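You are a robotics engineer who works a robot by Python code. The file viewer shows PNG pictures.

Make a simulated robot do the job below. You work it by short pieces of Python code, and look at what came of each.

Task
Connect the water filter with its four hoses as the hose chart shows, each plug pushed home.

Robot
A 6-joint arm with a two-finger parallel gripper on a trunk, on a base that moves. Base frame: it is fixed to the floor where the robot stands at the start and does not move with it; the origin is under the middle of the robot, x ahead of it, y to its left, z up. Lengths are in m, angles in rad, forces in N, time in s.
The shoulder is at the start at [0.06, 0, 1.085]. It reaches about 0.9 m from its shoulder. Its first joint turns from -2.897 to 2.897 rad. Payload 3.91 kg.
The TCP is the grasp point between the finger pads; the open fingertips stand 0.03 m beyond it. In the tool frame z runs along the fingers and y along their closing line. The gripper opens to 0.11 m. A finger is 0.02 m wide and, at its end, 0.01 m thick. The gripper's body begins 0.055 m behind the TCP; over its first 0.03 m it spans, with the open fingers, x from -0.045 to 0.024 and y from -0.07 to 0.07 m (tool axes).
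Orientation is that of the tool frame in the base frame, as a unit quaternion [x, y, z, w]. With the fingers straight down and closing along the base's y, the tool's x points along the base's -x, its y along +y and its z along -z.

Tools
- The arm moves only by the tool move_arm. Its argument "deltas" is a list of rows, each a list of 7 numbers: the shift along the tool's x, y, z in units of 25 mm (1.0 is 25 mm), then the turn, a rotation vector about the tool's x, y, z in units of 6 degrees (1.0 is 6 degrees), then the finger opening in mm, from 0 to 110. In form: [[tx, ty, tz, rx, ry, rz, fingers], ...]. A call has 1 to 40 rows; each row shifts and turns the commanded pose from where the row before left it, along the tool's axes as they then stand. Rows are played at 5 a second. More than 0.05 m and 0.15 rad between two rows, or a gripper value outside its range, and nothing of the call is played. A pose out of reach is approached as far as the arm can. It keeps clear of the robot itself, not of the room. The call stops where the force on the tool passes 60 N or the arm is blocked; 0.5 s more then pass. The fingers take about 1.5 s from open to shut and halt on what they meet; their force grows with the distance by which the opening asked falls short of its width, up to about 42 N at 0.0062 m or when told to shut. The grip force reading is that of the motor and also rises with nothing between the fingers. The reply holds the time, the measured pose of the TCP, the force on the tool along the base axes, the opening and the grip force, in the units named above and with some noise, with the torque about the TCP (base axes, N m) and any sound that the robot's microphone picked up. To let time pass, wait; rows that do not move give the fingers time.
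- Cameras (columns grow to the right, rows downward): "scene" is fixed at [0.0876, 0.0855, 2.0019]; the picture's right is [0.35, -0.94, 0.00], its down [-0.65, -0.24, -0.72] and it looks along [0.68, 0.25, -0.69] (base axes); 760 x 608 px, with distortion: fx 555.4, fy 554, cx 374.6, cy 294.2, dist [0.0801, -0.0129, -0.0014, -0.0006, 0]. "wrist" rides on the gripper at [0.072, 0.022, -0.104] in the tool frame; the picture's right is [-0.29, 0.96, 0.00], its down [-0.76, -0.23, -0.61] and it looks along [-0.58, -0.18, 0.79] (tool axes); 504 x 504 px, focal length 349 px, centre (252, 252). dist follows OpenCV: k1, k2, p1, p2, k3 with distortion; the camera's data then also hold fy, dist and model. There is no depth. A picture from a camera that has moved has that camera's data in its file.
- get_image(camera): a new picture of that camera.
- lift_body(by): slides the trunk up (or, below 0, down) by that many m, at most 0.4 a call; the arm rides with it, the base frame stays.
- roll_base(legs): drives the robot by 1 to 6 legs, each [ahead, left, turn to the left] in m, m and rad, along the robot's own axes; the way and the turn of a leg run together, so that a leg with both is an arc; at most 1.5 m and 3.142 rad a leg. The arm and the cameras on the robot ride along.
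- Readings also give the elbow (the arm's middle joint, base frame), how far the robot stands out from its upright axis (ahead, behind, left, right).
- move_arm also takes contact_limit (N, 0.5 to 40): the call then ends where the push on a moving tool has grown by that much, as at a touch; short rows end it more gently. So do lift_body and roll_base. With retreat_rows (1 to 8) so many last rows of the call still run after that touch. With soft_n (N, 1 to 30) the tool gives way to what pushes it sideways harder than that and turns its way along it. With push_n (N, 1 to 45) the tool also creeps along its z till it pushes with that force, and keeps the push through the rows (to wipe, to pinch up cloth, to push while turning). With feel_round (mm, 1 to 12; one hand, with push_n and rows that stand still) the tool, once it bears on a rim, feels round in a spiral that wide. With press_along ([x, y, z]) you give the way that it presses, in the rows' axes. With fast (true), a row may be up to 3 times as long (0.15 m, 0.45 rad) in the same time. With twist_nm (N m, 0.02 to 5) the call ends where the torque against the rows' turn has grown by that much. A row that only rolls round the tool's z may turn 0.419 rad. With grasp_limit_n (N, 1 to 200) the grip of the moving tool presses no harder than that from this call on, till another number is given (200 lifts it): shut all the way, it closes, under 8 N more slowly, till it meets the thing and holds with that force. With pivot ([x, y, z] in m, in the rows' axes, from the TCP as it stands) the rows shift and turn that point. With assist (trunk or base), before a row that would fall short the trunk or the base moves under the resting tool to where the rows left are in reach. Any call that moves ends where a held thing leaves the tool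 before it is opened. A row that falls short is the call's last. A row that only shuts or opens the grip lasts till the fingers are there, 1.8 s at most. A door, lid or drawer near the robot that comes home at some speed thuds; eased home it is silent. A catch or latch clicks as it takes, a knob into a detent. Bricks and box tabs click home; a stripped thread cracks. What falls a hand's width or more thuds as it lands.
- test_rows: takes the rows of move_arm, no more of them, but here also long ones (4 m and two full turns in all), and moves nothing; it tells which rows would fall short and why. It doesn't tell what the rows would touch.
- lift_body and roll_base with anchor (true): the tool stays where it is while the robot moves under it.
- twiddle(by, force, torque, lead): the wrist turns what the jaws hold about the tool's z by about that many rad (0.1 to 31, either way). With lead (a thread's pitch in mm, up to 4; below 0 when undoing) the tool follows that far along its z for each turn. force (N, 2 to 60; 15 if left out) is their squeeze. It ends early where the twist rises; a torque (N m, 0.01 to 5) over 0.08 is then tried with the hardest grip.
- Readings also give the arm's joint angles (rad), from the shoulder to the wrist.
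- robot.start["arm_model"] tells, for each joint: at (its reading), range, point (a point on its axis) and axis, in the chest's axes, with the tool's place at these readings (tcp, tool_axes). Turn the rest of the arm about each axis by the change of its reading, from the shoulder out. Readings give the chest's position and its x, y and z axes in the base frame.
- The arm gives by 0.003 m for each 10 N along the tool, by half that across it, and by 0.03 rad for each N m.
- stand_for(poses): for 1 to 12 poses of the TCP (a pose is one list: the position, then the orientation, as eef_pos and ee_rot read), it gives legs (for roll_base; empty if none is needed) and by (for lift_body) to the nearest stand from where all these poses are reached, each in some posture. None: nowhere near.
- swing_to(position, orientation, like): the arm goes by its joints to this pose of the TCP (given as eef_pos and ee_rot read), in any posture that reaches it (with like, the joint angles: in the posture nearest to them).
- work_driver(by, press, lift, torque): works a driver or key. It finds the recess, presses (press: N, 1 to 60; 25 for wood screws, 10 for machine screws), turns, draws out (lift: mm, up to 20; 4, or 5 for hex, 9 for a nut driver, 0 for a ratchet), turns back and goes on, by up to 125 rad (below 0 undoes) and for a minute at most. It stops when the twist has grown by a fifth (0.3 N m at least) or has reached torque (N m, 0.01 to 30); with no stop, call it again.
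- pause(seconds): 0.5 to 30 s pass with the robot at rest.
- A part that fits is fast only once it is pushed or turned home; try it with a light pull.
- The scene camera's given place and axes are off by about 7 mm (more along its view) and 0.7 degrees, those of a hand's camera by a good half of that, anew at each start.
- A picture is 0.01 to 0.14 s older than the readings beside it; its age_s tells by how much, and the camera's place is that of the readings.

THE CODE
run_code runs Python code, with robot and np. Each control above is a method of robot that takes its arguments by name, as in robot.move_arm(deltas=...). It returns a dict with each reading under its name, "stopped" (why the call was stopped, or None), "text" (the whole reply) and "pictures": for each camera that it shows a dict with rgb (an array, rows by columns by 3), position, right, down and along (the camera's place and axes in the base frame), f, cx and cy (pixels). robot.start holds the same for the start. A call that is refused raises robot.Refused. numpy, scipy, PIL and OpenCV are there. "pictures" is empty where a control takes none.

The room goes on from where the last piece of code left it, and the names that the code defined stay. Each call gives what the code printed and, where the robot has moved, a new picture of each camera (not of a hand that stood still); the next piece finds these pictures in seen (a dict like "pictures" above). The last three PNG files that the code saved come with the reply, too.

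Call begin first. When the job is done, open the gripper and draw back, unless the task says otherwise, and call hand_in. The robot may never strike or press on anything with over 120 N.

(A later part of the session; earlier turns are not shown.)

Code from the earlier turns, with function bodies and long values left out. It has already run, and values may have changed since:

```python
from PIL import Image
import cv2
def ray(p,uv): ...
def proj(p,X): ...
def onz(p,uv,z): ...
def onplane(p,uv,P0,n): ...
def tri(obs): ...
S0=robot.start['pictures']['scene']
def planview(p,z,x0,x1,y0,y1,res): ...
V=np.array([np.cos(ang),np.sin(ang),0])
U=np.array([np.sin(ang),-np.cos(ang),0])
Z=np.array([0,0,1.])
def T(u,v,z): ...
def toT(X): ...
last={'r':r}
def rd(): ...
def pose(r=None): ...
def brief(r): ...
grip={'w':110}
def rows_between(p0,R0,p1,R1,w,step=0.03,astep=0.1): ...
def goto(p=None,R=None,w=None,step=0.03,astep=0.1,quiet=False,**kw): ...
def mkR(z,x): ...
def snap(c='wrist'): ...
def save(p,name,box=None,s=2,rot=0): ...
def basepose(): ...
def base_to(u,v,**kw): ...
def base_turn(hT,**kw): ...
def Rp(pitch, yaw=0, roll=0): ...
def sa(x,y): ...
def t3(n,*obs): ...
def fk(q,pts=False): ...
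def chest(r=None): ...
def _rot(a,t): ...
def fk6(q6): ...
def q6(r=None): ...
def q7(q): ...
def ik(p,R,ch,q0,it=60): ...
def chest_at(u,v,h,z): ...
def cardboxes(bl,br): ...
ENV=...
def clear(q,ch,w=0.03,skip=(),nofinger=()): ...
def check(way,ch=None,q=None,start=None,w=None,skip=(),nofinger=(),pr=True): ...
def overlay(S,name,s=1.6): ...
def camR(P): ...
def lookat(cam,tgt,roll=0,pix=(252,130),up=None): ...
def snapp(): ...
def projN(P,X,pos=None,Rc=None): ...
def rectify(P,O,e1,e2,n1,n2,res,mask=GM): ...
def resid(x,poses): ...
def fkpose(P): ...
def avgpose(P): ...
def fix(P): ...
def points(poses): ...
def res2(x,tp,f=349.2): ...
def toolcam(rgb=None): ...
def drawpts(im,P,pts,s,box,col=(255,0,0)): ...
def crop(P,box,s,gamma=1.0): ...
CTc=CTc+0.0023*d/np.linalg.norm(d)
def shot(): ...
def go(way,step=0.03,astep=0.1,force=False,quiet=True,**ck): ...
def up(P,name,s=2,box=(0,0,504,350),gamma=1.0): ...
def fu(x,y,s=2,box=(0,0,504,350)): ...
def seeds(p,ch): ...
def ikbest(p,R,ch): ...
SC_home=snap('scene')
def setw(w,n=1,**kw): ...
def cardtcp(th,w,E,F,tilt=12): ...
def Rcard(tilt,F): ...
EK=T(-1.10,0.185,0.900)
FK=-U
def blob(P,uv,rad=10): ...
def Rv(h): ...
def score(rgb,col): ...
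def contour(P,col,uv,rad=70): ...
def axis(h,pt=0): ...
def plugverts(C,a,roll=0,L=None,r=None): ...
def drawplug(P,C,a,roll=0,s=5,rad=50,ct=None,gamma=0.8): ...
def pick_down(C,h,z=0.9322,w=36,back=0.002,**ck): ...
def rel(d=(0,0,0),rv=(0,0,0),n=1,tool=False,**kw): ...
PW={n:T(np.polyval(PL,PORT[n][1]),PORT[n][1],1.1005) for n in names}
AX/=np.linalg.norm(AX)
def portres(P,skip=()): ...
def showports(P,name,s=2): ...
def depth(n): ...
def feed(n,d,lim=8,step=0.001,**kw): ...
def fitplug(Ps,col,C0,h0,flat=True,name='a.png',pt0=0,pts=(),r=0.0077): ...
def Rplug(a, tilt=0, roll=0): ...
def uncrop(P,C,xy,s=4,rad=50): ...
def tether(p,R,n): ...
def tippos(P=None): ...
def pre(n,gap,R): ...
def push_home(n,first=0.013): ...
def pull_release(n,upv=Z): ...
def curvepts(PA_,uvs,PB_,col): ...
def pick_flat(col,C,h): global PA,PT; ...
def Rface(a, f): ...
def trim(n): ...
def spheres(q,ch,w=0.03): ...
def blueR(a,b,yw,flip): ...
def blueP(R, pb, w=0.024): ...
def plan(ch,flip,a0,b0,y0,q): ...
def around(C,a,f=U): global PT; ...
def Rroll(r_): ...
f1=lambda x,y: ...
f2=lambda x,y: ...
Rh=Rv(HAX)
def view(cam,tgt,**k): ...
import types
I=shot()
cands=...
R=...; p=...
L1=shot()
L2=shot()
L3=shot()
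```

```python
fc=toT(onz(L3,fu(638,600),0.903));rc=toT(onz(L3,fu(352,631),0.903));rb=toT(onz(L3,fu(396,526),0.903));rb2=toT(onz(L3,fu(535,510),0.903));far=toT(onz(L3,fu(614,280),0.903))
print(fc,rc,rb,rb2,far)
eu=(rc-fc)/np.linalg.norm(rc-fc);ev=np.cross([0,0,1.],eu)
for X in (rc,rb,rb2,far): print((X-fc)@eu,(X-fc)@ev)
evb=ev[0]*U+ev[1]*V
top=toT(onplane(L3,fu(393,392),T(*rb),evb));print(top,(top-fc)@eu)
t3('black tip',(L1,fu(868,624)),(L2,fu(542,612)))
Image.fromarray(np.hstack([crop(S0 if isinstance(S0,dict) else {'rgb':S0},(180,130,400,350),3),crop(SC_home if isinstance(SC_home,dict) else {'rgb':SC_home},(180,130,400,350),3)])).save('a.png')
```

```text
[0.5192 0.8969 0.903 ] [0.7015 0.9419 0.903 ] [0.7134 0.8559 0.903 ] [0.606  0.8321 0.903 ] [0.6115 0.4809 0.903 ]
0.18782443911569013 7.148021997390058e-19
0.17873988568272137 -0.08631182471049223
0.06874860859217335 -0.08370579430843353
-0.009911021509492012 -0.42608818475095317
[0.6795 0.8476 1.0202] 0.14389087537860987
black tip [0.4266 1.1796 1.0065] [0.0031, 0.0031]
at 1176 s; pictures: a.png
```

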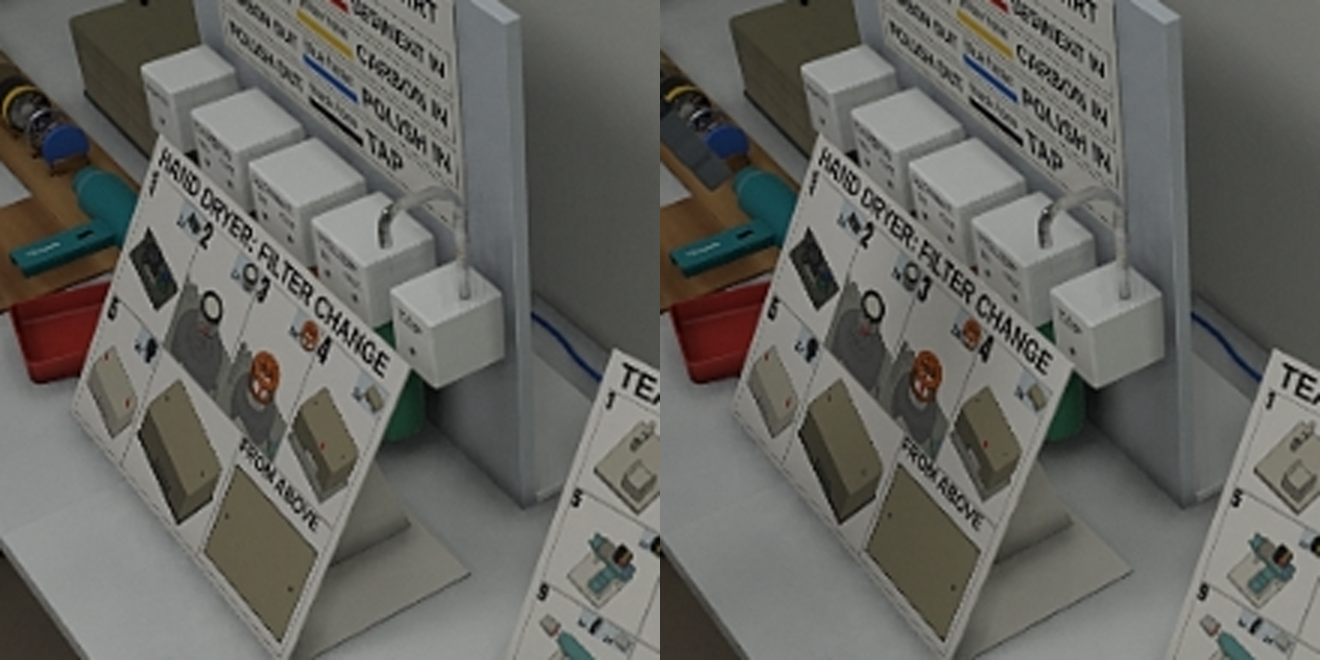

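```python
def Rcard2(tilt,F,flip=True):
    a=np.radians(tilt);return mkR(-np.sin(a)*F-np.cos(a)*Z,(-1 if flip else 1)*np.cross(Z,F))
def held(E,th,F,flip=True,dv=0):
    a=np.radians(th);return E+(0.304-0.022)*(np.sin(a)*F+np.cos(a)*Z)+dv*np.cross(Z,F),Rcard2(th,F,flip)
for flip in (True,False):
  for bu in (-0.10,-0.02):
    ch=chest_at(bu+ (toT(chest()[0])[0]-basepose()[0]),1.21,0,chest()[0][2])
    print('flip',flip,'base',bu)
    for uf,dz,th in ((0.20,0.07,30),(0.27,0.07,30),(0.30,0.04,26),(0.337,0,22),(0.337,0,18)):
        p,R=held(T(uf,1.21,0.9+dz),th,U,flip)
        q,e=ikbest(p,R,ch);print('  ',uf,th,toT(p).round(3),round(e,4),q.round(2),{k:x for k,x in clear(q,ch,0.036).items() if x[0]<0.05})
```

```text
flip True base -0.1
   0.2 30 [0.341 1.21  1.214] 0.0 [-0.    0.52  1.21  0.    1.93 -1.57] {}
   0.27 30 [0.411 1.21  1.214] 0.0148 [-0.    0.72  0.9   0.    2.01 -1.57] {}
   0.3 26 [0.424 1.21  1.193] 0.0 [-0.    0.73  0.93  0.    1.94 -1.57] {}
   0.337 22 [0.443 1.21  1.161] 0.0 [-0.    0.76  0.95 -0.    1.81 -1.57] {}
   0.337 18 [0.424 1.21  1.168] 0.0 [-0.    0.66  1.08 -0.    1.71 -1.57] {}
flip True base -0.02
   0.2 30 [0.341 1.21  1.214] 0.0 [-0.    0.31  1.5   0.    1.86 -1.57] {}
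   0.27 30 [0.411 1.21  1.214] 0.0 [-0.    0.49  1.25  0.    1.92 -1.57] {}
   0.3 26 [0.424 1.21  1.193] 0.0 [-0.    0.51  1.28  0.    1.81 -1.57] {}
   0.337 22 [0.443 1.21  1.161] 0.0 [-0.    0.54  1.3   0.    1.68 -1.57] {}
   0.337 18 [0.424 1.21  1.168] 0.0 [-0.    0.45  1.4  -0.    1.6  -1.57] {}
flip False base -0.1
   0.2 30 [0.341 1.21  1.214] 0.0 [-0.    0.52  1.21  0.    1.93  1.57] {}
   0.27 30 [0.411 1.21  1.214] 0.0148 [-0.    0.72  0.9   0.    2.01  1.57] {}
   0.3 26 [0.424 1.21  1.193] 0.0 [-0.    0.73  0.93  0.    1.94  1.57] {}
   0.337 22 [0.443 1.21  1.161] 0.0 [-0.    0.76  0.95 -0.    1.81  1.57] {}
   0.337 18 [0.424 1.21  1.168] 0.0 [-0.    0.66  1.08 -0.    1.71  1.57] {}
flip False base -0.02
   0.2 30 [0.341 1.21  1.214] 0.0 [-0.    0.31  1.5   0.    1.86  1.57] {}
   0.27 30 [0.411 1.21  1.214] 0.0 [-0.    0.5   1.25  0.    1.92  1.57] {}
   0.3 26 [0.424 1.21  1.193] 0.0 [-0.    0.51  1.28  0.    1.81  1.57] {}
   0.337 22 [0.443 1.21  1.161] 0.0 [-0.    0.54  1.3   0.    1.68  1.57] {}
   0.337 18 [0.424 1.21  1.168] 0.0 [-0.    0.45  1.4   0.    1.6   1.57] {}
at 1176 s; pictures: none, as the robot has not moved
```

```python
ch=chest_at(-0.01+(toT(chest()[0])[0]-basepose()[0]),1.21,0,chest()[0][2])
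for uf,dz,th in ((0.30,0.05,30),(0.335,0.03,30),(0.335,0,30),(0.335,0,27),(0.35,0,27),(0.369,0,24)):
    p,R=held(T(uf,1.21,0.9+dz),th,U,True)
    q,e=ikbest(p,R,ch);print('  ',uf,th,toT(p).round(3),round(e,4),q.round(2),{k:x for k,x in clear(q,ch,0.036).items() if x[0]<0.08})
bu,bv,_=basepose()
setw(36,1)
go([(T(0.36,1.11,1.30),Rv(0)),(T(bu+0.40,bv,1.33),Rv(60))])
print(last['r']['text'])
```

```text
0.3 30 [0.441 1.21  1.194] 0.0 [-0.    0.56  1.21  0.    1.89 -1.57] {'board': (0.067, 'fore'), 'tap': (0.049, 'cam')}
   0.335 30 [0.476 1.21  1.174] 0.0 [-0.    0.67  1.1   0.    1.9  -1.57] {'board': (0.032, 'fore'), 'blocks': (0.047, 'body'), 'tap': (0.014, 'cam')}
   0.335 30 [0.476 1.21  1.144] 0.0 [-0.    0.7   1.14  0.    1.82 -1.57] {'board': (0.032, 'fore'), 'blocks': (0.021, 'body'), 'tap': (0.012, 'cam')}
   0.335 27 [0.463 1.21  1.151] 0.0 [-0.    0.63  1.22  0.    1.76 -1.57] {'board': (0.054, 'fore'), 'blocks': (0.039, 'body'), 'tap': (0.026, 'cam')}
   0.35 27 [0.478 1.21  1.151] 0.0 [-0.    0.67  1.16  0.    1.78 -1.57] {'board': (0.039, 'fore'), 'blocks': (0.03, 'body'), 'tap': (0.014, 'cam')}
   0.369 24 [0.484 1.21  1.158] 0.0 [-0.    0.65  1.16  0.    1.75 -1.57] {'board': (0.043, 'fore'), 'blocks': (0.038, 'body'), 'tap': (0.014, 'cam')}
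stop None | T [0.4466 1.0897 1.2345] z [ 0.3717 -0.4631 -0.8046] x [-0.4009  0.7017 -0.589 ] | F [-0.1  0.   1.3] w 0.0364 g 0.1 q [-0.171, 0.293, 0.0, 1.501, -0.623, 1.093, 1.412]
stop None | T [0.3136 1.1166 1.3299] z [ 0.0014 -0.0014 -1.    ] x [-0.5009 -0.8655  0.0005] | F [-0.2 -0.8  0.3] w 0.0364 g 0.1 q [0.005, 0.082, 0.0, 1.323, -0.002, 1.737, -1.049]
clock: 1182.0
eef_pos: [0.8679, 0.7693, 1.3299]
ee_rot: [-0.235, 0.972, -0.001, 0.0]
force: [-0.6, -0.6, 0.3]
ft_torque: [-0.02, -0.01, -0.01]
gripper_width: 0.0364
grasp_force: 0.1
joint angles: [0.005, 0.082, 0.0, 1.323, -0.002, 1.737, -1.049]
elbow: [0.5826, 0.9513, 1.5087]
joints allow a turn about the tool's z of: [4.014, -1.92]
trunk travel left (down, up): [-0.585, 0.005]
robot x, y, heading: [0.5322, 0.984, -0.572]
stands out: [0.457, 0.296, 0.296, 0.296]
chest position: [0.5348, 0.9854, 1.1443]
chest axes: [[0.8414, -0.5404, -0.0002], [0.5404, 0.8414, -0.0005], [0.0004, 0.0003, 1.0]]
at 1182 s; pictures: scene, wrist
```

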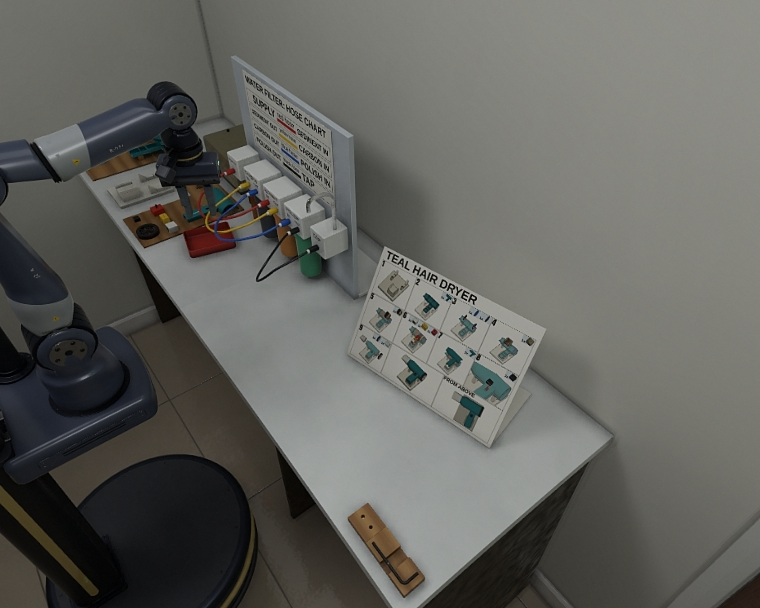

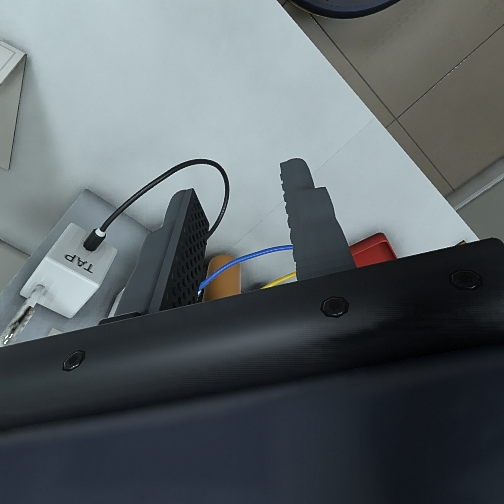

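```python
base_to(-0.38,1.116);base_to(-0.38,0.185)
base_turn(np.pi/2);base_turn(np.pi)
print(toT(pose()[0]));print(ENV.keys(), EK, FK)
```

```text
base [-0.379  1.117  0.002] None
base [-0.379  0.181 -0.002] None
base [-0.384  0.181  1.593] None
base [-0.376  0.187  3.128] None
[-0.7749  0.187   1.332 ]
dict_keys(['table', 'wall', 'board', 'blocks', 'tap', 'card2', 'cart', 'hexblock', 'tray', 'dryer', 'mat']) [-0.8249  0.7508  0.9   ] [-0.8409  0.5411 -0.    ]
at 1197 s; pictures: scene, wrist
```

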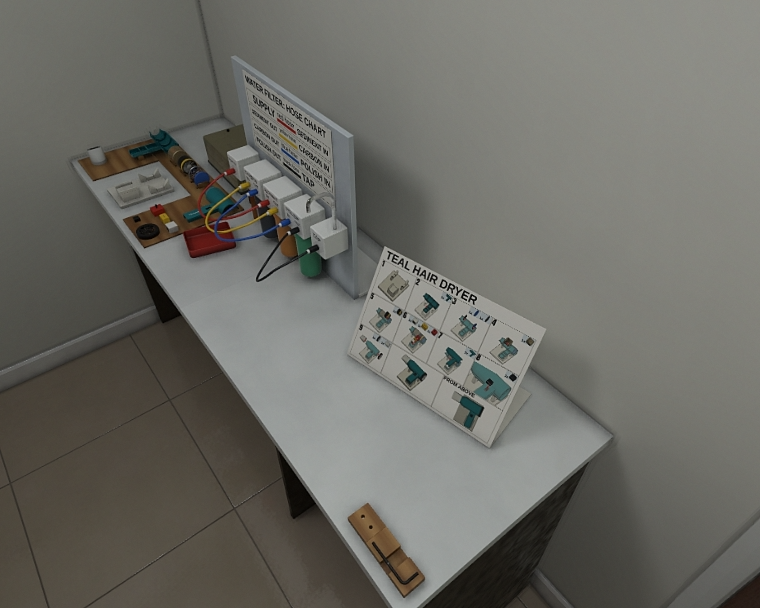

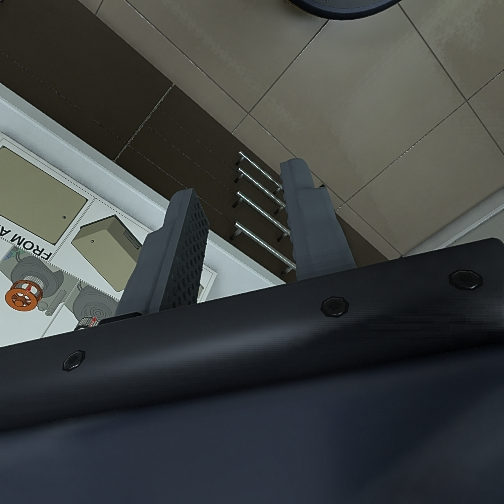

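```python
c1=view((-0.72,0.28,1.33),(-1.22,0.19,1.12));c2=view((-0.72,0.08,1.33),(-1.22,0.19,1.12))
go([(T(-0.80,0.19,1.33),Rv(200)),c1]);M1=shot();up(M1,'a.png')
go([c2]);M2=shot();up(M2,'b.png')
```

```text
stop None | T [-0.8451  0.2734  1.3146] z [-0.736  -0.2293 -0.637 ] x [ 0.6292  0.1155 -0.7686] | F [-0.9  0.5 -0.9] w 0.0364 g 0.0 q [0.483, -0.031, 0.0, 1.7, 0.759, 0.929, -1.016]
stop None | T [-0.8414  0.1184  1.3143] z [-0.7706  0.076  -0.6328] x [ 0.6195 -0.1441 -0.7717] | F [-0.1 -0.3  0.1] w 0.0364 g 0.1 q [-0.321, -0.129, 0.0, 1.785, -0.496, 0.705, 0.742]
at 1204 s; pictures: scene, wrist, a.png, b.png
```

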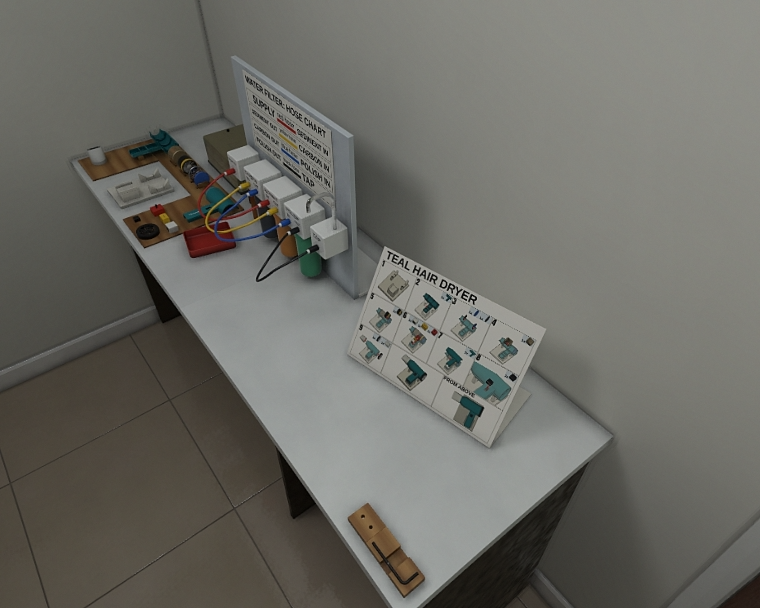

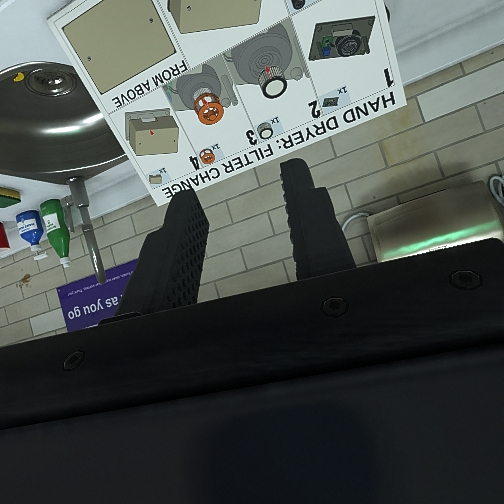

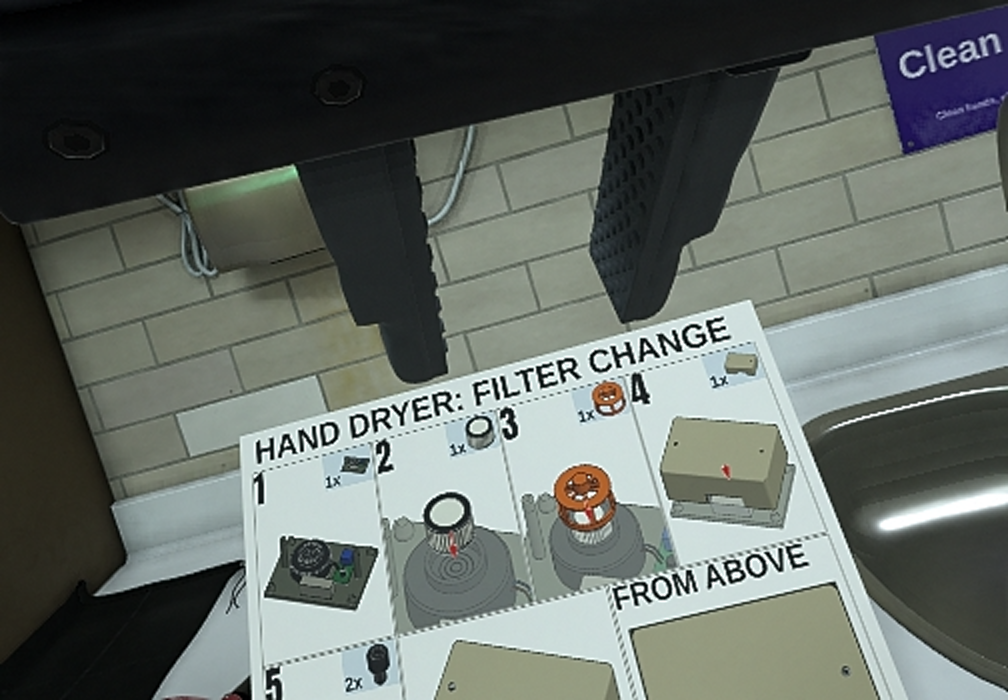

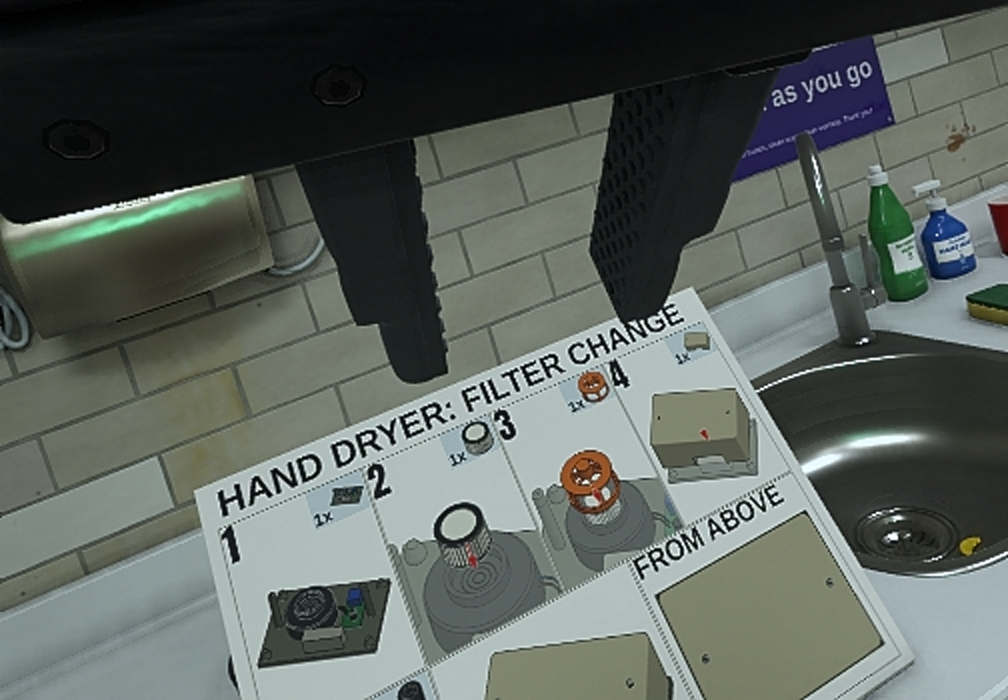

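```python
TL=t3('TL',(M1,fu(240,436)),(M2,fu(194,492)))
TR=t3('TR',(M1,fu(750,300)),(M2,fu(693,288)))
print(toT(onz(M1,fu(240,436),1.164)),toT(onz(M1,fu(750,300),1.164)),toT(onz(M2,fu(194,492),1.164)),toT(onz(M2,fu(693,288),1.164)),toT(onz(M2,fu(916,663),0.902)))
t3('unit corner',(M1,fu(218,272)),(M2,fu(40,339)))
t3('unit cable',(M1,fu(430,222)),(M2,fu(272,272)))
```

```text
TL [-1.2529 -0.0249  1.1657] [0.0006, 0.0006]
TR [-1.249   0.3938  1.1658] [0.001, 0.001]
[-1.2604 -0.0291  1.164 ] [-1.2581  0.3956  1.164 ] [-1.2563 -0.0256  1.164 ] [-1.2513  0.3953  1.164 ] [-1.1027  0.394   0.902 ]
unit corner [-1.6064 -0.1854  1.2778] [0.0005, 0.0005]
unit cable [-1.8473  0.0584  1.2481] [0.0025, 0.0025]
at 1204 s; pictures: none, as the robot has not moved
```

```python
ang=np.arctan2(TR[0]-TL[0],TR[1]-TL[1]);print(np.degrees(ang))
FK=-np.cos(ang)*U+np.sin(ang)*V
EK=T(-1.101,0.1835,0.9);DV=0.012
LK=np.cross(Z,FK)
go([(T(-0.80,0.19,1.33),Rv(200)),(T(-0.80,0.18,1.33),Rv(270))])
base_to(-0.675,0.185)
Rk=Rcard2(12,FK);p30=cardtcp(30,32,EK,FK)+DV*LK;print(toT(p30))
grip['w']=36
go([(p30+0.075*Z,Rk)],step=0.02,astep=0.06)
I=shot()
im=crop(I,(0,0,504,350),2).copy()
for s in np.linspace(-0.21,0.21,22):
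    uv=projN(I,EK+0.304*(0.5*FK+0.866*Z)+s*LK)
    if np.all(np.abs(uv)<2000): cv2.circle(im,(int(uv[0]*2+1),int(uv[1]*2+1)),3,(255,0,0),-1)
Image.fromarray(im).save('a.png')
```

```text
0.5370231127507052
stop None | T [-0.7998  0.1802  1.3301] z [-0.0019 -0.0035 -1.    ] x [ 0.0002  1.     -0.0035] | F [-0.6  0.3 -0.6] w 0.0364 g 0.0 q [-0.012, 0.145, 0.0, 1.258, 0.002, 1.735, -1.569]
base [-0.674  0.175  3.137] None
[-1.2348  0.1728  1.1447]
stop None | T [-1.234   0.1724  1.2192] z [ 0.2072 -0.0075 -0.9783] x [ 0.0102  0.9999 -0.0055] | F [ 0.2  0.5 -0.1] w 0.0364 g 0.1 q [-0.023, 0.67, 0.0, 0.895, 0.007, 1.782, -1.55]
at 1216 s; pictures: scene, wrist, a.png
```

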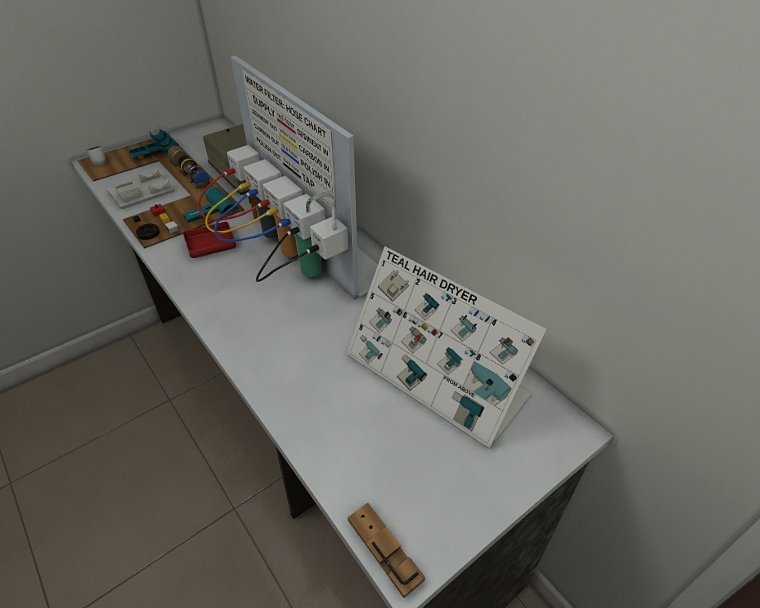

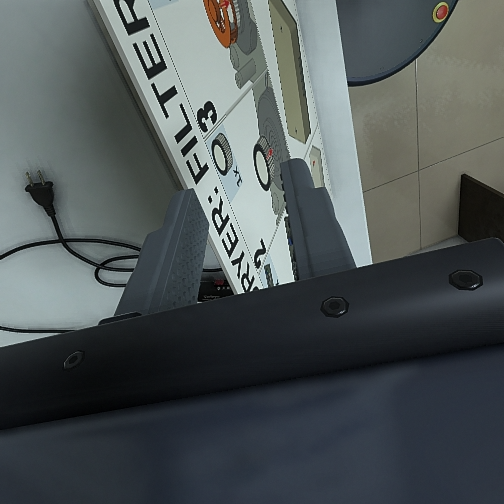

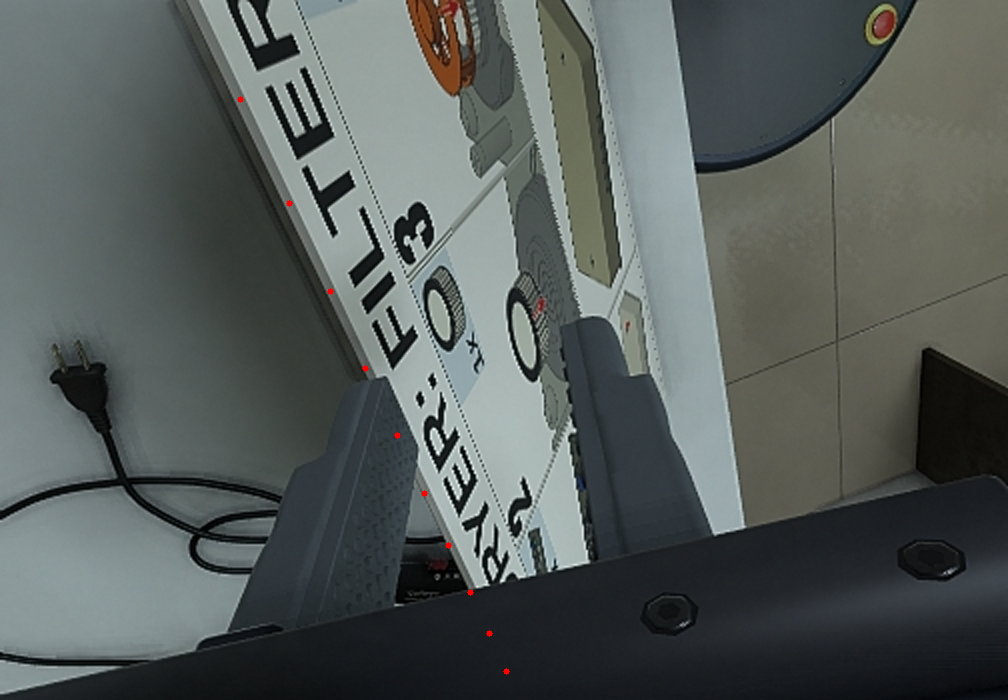

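```python
dn=Rk[:,2];Nn=np.cos(np.radians(12))*FK-np.sin(np.radians(12))*Z
goto(p30-0.068*dn+0.007*Nn,Rk,step=0.008)
I=shot();Image.fromarray(crop(I,(0,0,504,350),2)).save('b.png')
r=goto(p30+0.007*Nn,Rk,step=0.004,contact_limit=2.5)
I=shot();Image.fromarray(crop(I,(0,0,504,350),2)).save('a.png')
```

```text
stop None | T [-1.2579  0.1749  1.2101] z [ 0.2128  0.0029 -0.9771] x [0.0091 0.9999 0.005 ] | F [ 0.1 -0.1  0.3] w 0.0364 g 0.0 q [-0.024, 0.749, 0.0, 0.798, 0.0, 1.81, -1.548]
stop None | T [-1.2405  0.1713  1.1437] z [ 0.2074 -0.0031 -0.9783] x [ 0.0098  1.     -0.0011] | F [-0.4  0.4 -0.5] w 0.0364 g 0.1 q [-0.026, 0.73, 0.0, 1.028, 0.007, 1.592, -1.548]
at 1222 s; pictures: scene, wrist, b.png, a.png
```

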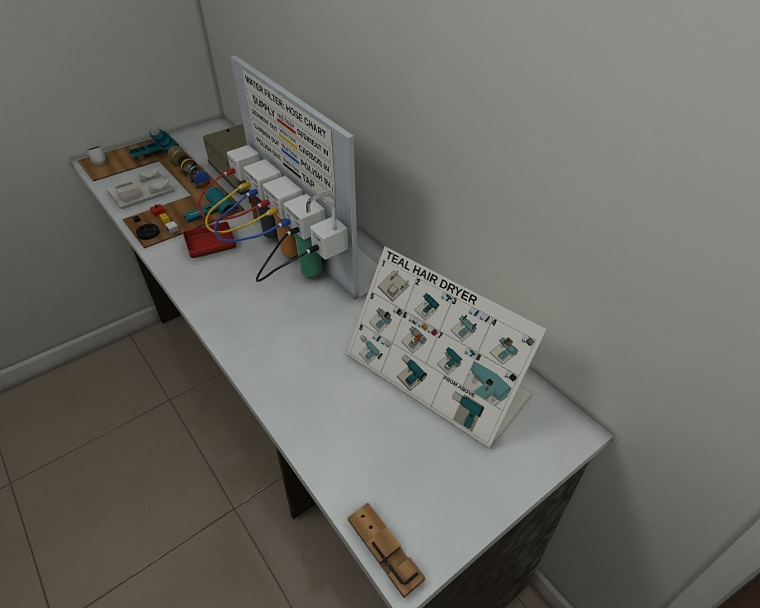

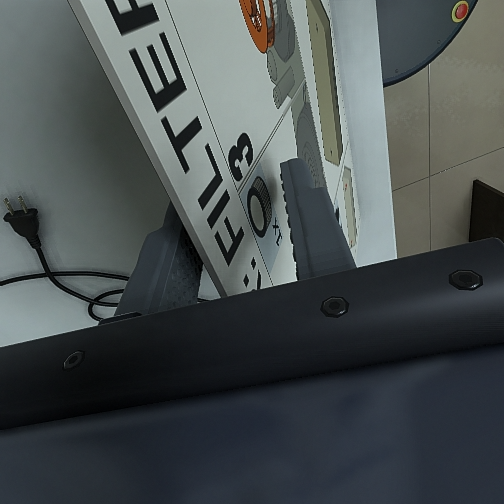

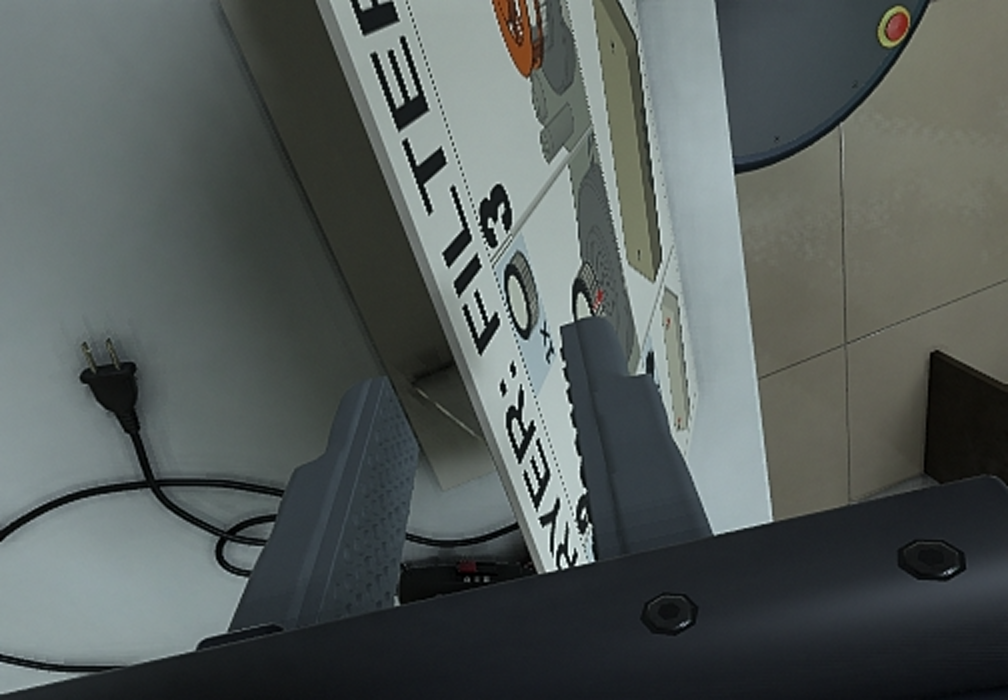

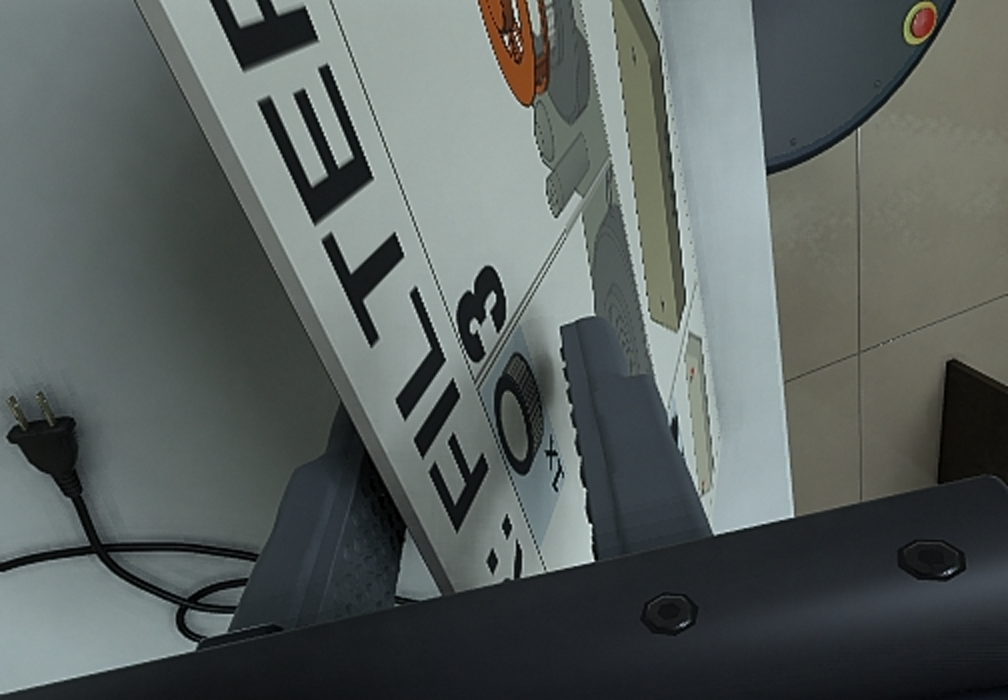

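```python
def mf(t=2):
    r=robot.pause(seconds=t);last['r']=r;F=toT(r['mean force']);print('meanF',F.round(2),'tq',toT(r['ft_torque']).round(2),[l for l in r['text'].split('\n') if 'heard' in l]);return F
F_empty=mf(4)
for th,w in ((30,32),(27,28),(24,24),(21,20),(18,16),(15,12),(12.5,8)):
    r=goto(cardtcp(th,w,EK,FK)+DV*LK,Rk,w=w,step=0.004)
    if r['stopped'] or np.linalg.norm(r['force'])>6: break
I=shot();Image.fromarray(crop(I,(0,0,504,350),2)).save('a.png')
```

```text
meanF [0.03 0.02 0.06] tq [-0.   -0.01 -0.03] []
stop None | T [-1.2356  0.1714  1.1446] z [ 0.2031  0.0017 -0.9792] x [0.0075 1.     0.0033] | F [ 0.1 -0.  -0.2] w 0.0322 g 0.1 q [-0.026, 0.71, 0.0, 1.058, 0.002, 1.576, -1.546]
stop None | T [-1.2222  0.1724  1.1505] z [ 0.2099 -0.0021 -0.9777] x [ 0.0079  1.     -0.0005] | F [-0.1  0.2  0.3] w 0.0287 g 0.2 q [-0.023, 0.674, 0.0, 1.096, 0.005, 1.583, -1.552]
stop None | T [-1.2114  0.1732  1.1591] z [ 0.2045 -0.0081 -0.9788] x [ 0.0086  0.9999 -0.0065] | F [-0.5 -0.8  0.5] w 0.0245 g 0.1 q [-0.019, 0.634, 0.0, 1.136, 0.01, 1.578, -1.557]
stop None | T [-1.1973  0.1734  1.1637] z [ 0.2118  0.0004 -0.9773] x [0.0164 0.9999 0.004 ] | F [-0.8  0.8  0.9] w 0.0208 g 0.5 q [-0.024, 0.597, 0.0, 1.18, 0.005, 1.578, -1.541]
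stop None | T [-1.1835  0.1734  1.1697] z [ 0.2029 -0.0027 -0.9792] x [ 0.008   1.     -0.0011] | F [-0.5  0.   0. ] w 0.0158 g 0.0 q [-0.028, 0.55, 0.0, 1.234, 0.005, 1.56, -1.548]
stop None | T [-1.1713  0.1704  1.1728] z [ 0.2107 -0.0048 -0.9775] x [ 0.0082  1.     -0.0032] | F [-1.4  0.  -0.8] w 0.0117 g 0.1 q [-0.03, 0.524, 0.0, 1.265, 0.01, 1.564, -1.548]
stop None | T [-1.1604  0.1715  1.1754] z [ 0.2082 -0.0012 -0.9781] x [0.0078 1.     0.0005] | F [-0.5 -1.3  0.7] w 0.0078 g 0.5 q [-0.026, 0.489, 0.0, 1.307, 0.005, 1.555, -1.548]
at 1234 s; pictures: scene, wrist, a.png
```

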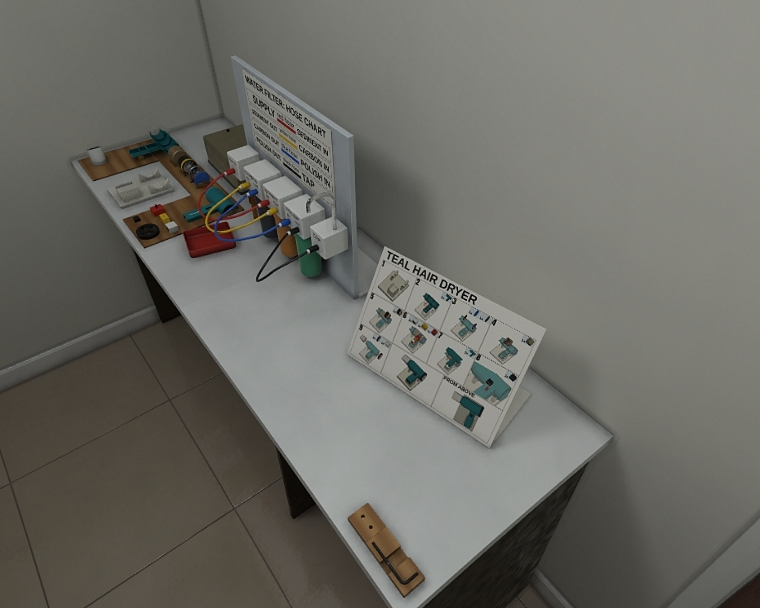

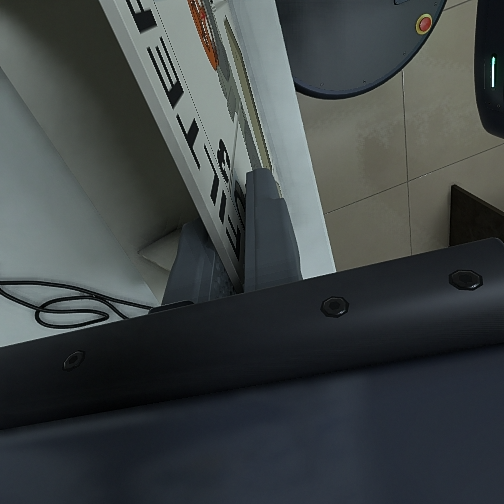

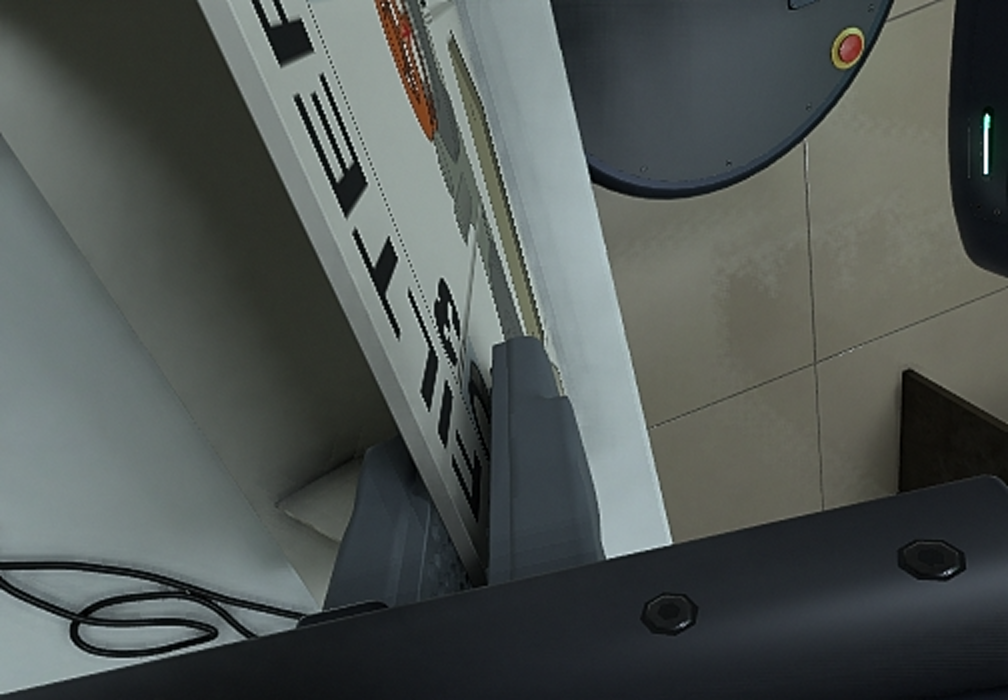

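```python
setw(4,1);setw(0,2)
I=shot();pg,Rg=I['tp'];E_tool=Rg.T@(EK-pg);print(E_tool);mf(1)
rel(0.02*Z,n=5);mf(2)
rel(0.07*Z,n=7);F_card=mf(3)
CardRef=shot();Image.fromarray(crop(CardRef,(0,0,504,350),2)).save('a.png')
```

```text
stop None | T [-1.1604  0.1714  1.1751] z [ 0.2084  0.0033 -0.978 ] x [0.0074 1.     0.0049] | F [-0.6  0.2 -0.5] w 0.0036 g 0.5 q [-0.03, 0.489, 0.0, 1.307, 0.0, 1.555, -1.545]
stop None | T [-1.1609  0.1715  1.1754] z [ 0.2102  0.0026 -0.9777] x [0.0048 1.     0.0037] | F [-0.1 -0.3  0.9] w 0.003 g 42.1 q [-0.03, 0.492, 0.0, 1.302, 0.002, 1.56, -1.548]
[0.012  0.0005 0.282 ]
meanF [ 0.   -0.65 -0.19] tq [-0.05 -0.12  0.04] []
stop None | T [-1.1609  0.1721  1.1946] z [ 0.2101  0.0023 -0.9777] x [0.0075 1.     0.004 ] | F [-0.6  0.1 -2.9] w 0.003 g 42.4 q [-0.03, 0.473, 0.0, 1.267, 0.0, 1.611, -1.546]
meanF [ 0.17  0.01 -2.71] tq [-0.   -0.01 -0.04] []
stop None | T [-1.1615  0.173   1.2655] z [ 0.2101  0.0023 -0.9777] x [0.0075 1.     0.004 ] | F [-0.9  0.4 -3.2] w 0.003 g 42.3 q [-0.03, 0.443, 0.0, 1.098, 0.0, 1.812, -1.546]
meanF [-0.12  0.05 -2.81] tq [-0.02 -0.   -0.04] []
at 1245 s; pictures: scene, wrist, a.png
```

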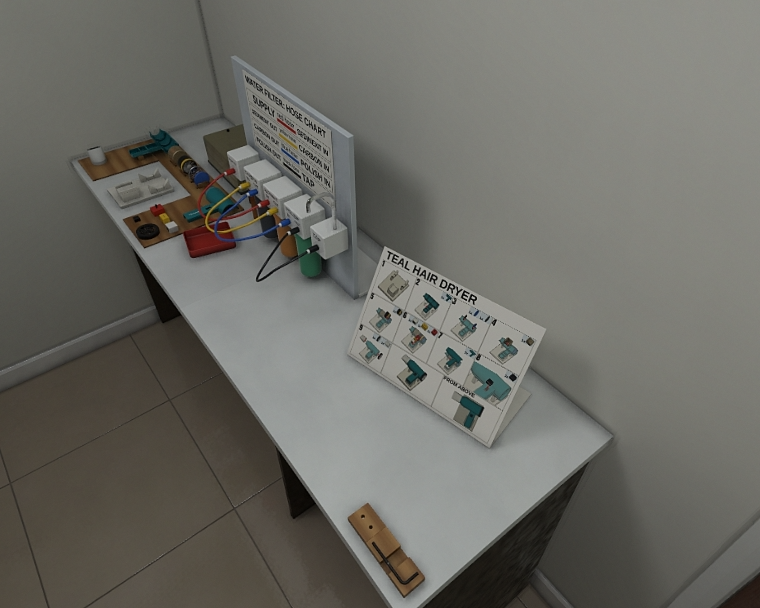

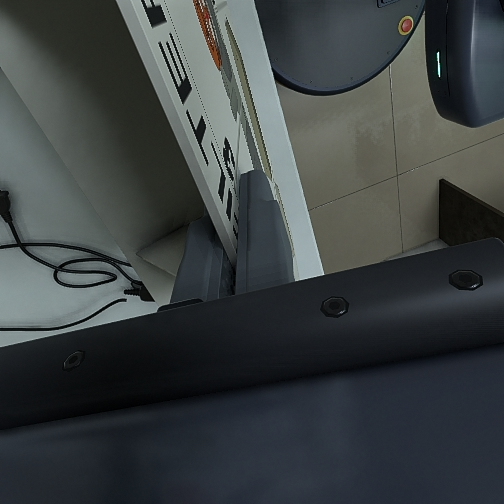

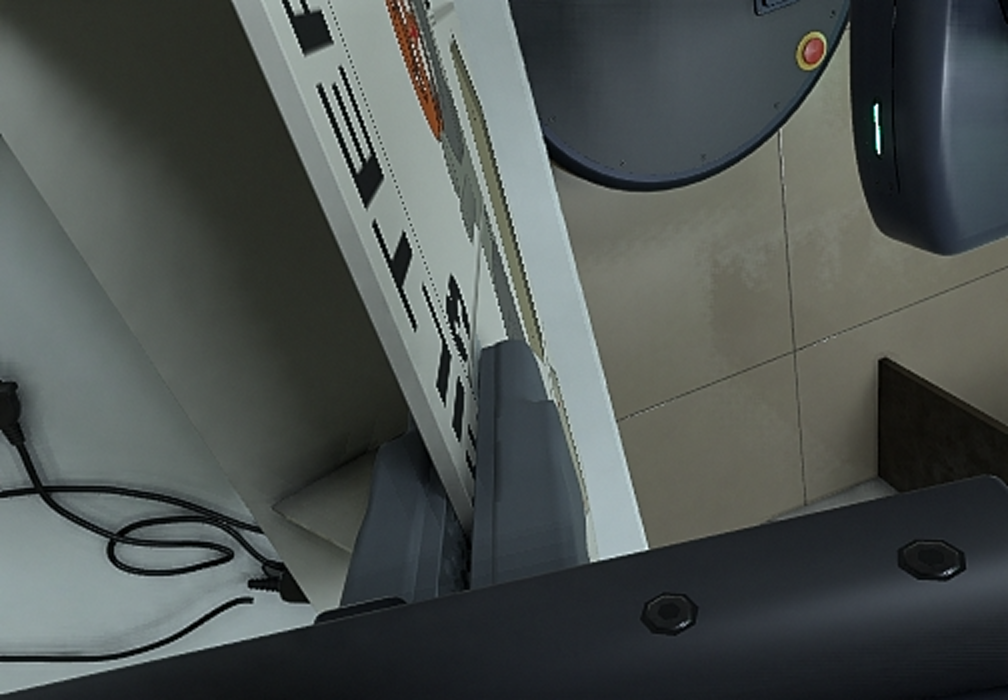

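```python
base_to(-0.38,0.185)
base_turn(np.pi/2)
base_to(-0.38,0.75)
base_turn(0)
mf(1)
I=shot();Image.fromarray(np.hstack([crop(P,(0,0,504,350),1) for P in (CardRef,I)])).save('a.png')
```

```text
base [-0.381  0.187  3.132] None
base [-0.382  0.187  1.562] None
base [-0.384  0.746  1.566] None
base [-0.379  0.747 -0.001] None
meanF [ 0.08  0.04 -2.55] tq [ 0.04  0.01 -0.01] []
at 1261 s; pictures: scene, wrist, a.png
```

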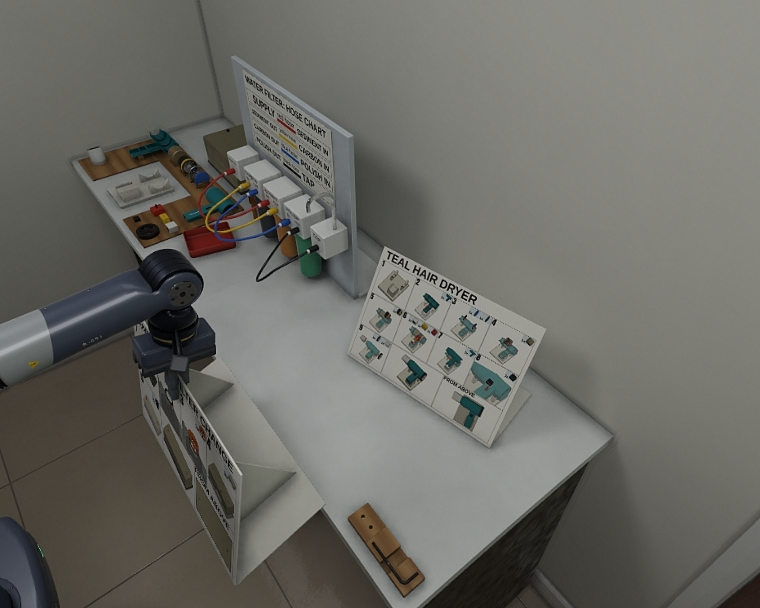

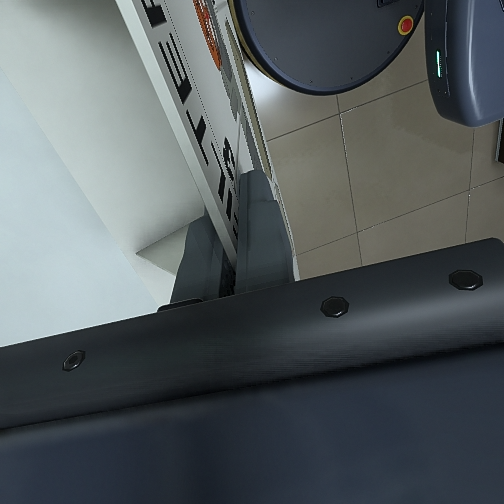

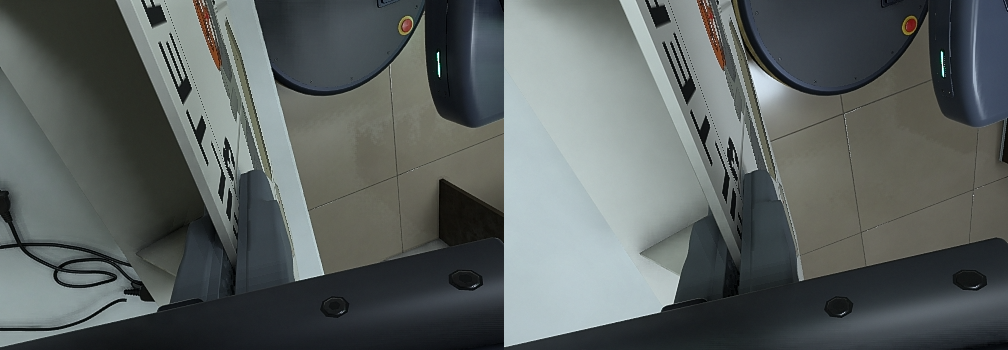

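```python
c0=PW['TAP']-0.032*AX;c1_=PW['POUT']-0.032*AX;tip=T(0.4266,1.1796,1.0065)
nrm=np.cross(c1_-c0,tip-c0);nrm/=np.linalg.norm(nrm)
for xy in ((900,335),(940,400),(960,470),(960,540),(930,595),(868,624)): print(toT(onplane(L1,fu(*xy),c0,nrm)))
def cardpose(uf,vc,dz,th,F=U):
    R=Rcard2(th,F);return T(uf,vc,0.9+dz)-R@E_tool,R
VC=1.205
base_to(-0.38,1.215)
p,R=pose();print('E now',toT(p+R@E_tool))
go([cardpose(0.075,VC,0.075,30)],step=0.01,astep=0.04)
mf(2)
```

```text
[0.5213 1.0869 1.085 ]
[0.4912 1.0894 1.0599]
[0.4651 1.102  1.0382]
[0.4437 1.1218 1.0205]
[0.4311 1.1483 1.0101]
[0.4288 1.1806 1.0083]
base [-0.377  1.216 -0.002] None
E now [0.0424 1.2163 0.9902]
  -> [0.216 1.217 1.219] err 0.1674 dq 0.34 q5min 1.86 [ 0.    1.17  0.03 -0.    2.01 -1.57] {}
Traceback (most recent call last):
  File "code137", line 9, in <module>
    go([cardpose(0.075,VC,0.075,30)],step=0.01,astep=0.04)
    ~~^^^^^^^^^^^^^^^^^^^^^^^^^^^^^^^^^^^^^^^^^^^^^^^^^^^^
  File "code25", line 8, in go
    check(way,**ck);raise RuntimeError('path not clear')
                    ^^^^^^^^^^^^^^^^^^^^^^^^^^^^^^^^^^^^
RuntimeError: path not clear
at 1264 s; pictures: scene, wrist
```

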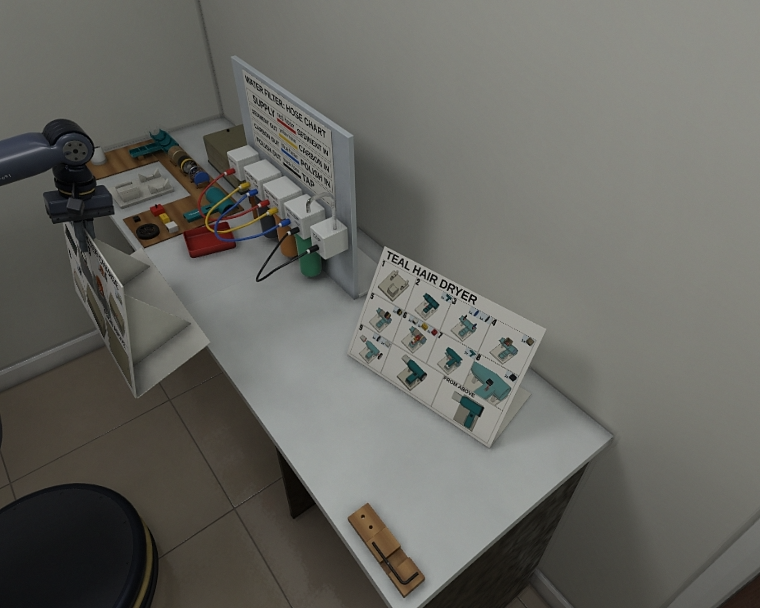

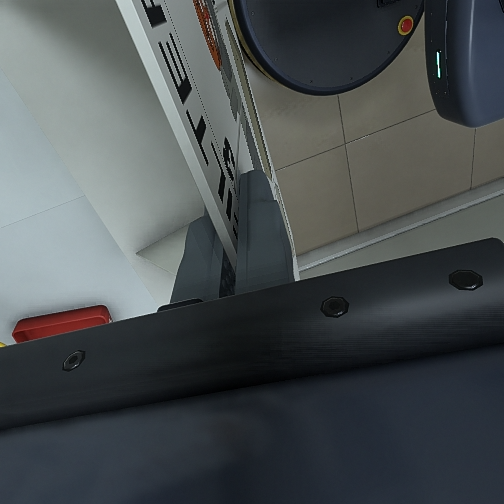

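```python
VC=1.207
go([cardpose(-0.05,VC,0.08,20),cardpose(-0.128,VC,0.075,30)],step=0.012,astep=0.04)
base_to(-0.12,1.215)
p,R=pose();print('E now',toT(p+R@E_tool));mf(2)
S=snap('scene');Image.fromarray(crop(S,(80,100,400,420),3)).save('s.png')
```

```text
stop None | T [0.0137 1.2201 1.221 ] z [-0.4955  0.0009 -0.8686] x [-0.0047 -1.      0.0016] | F [ 0.1 -0.1 -2.4] w 0.003 g 41.8 q [-0.007, 0.396, 0.0, 1.368, 0.003, 1.897, -1.56]
base [-0.125  1.219 -0.004] None
E now [0.1302 1.208  0.9752]
meanF [-0.06  0.01 -2.89] tq [ 0.04 -0.13  0.01] []
at 1270 s; pictures: scene, wrist, s.png
```

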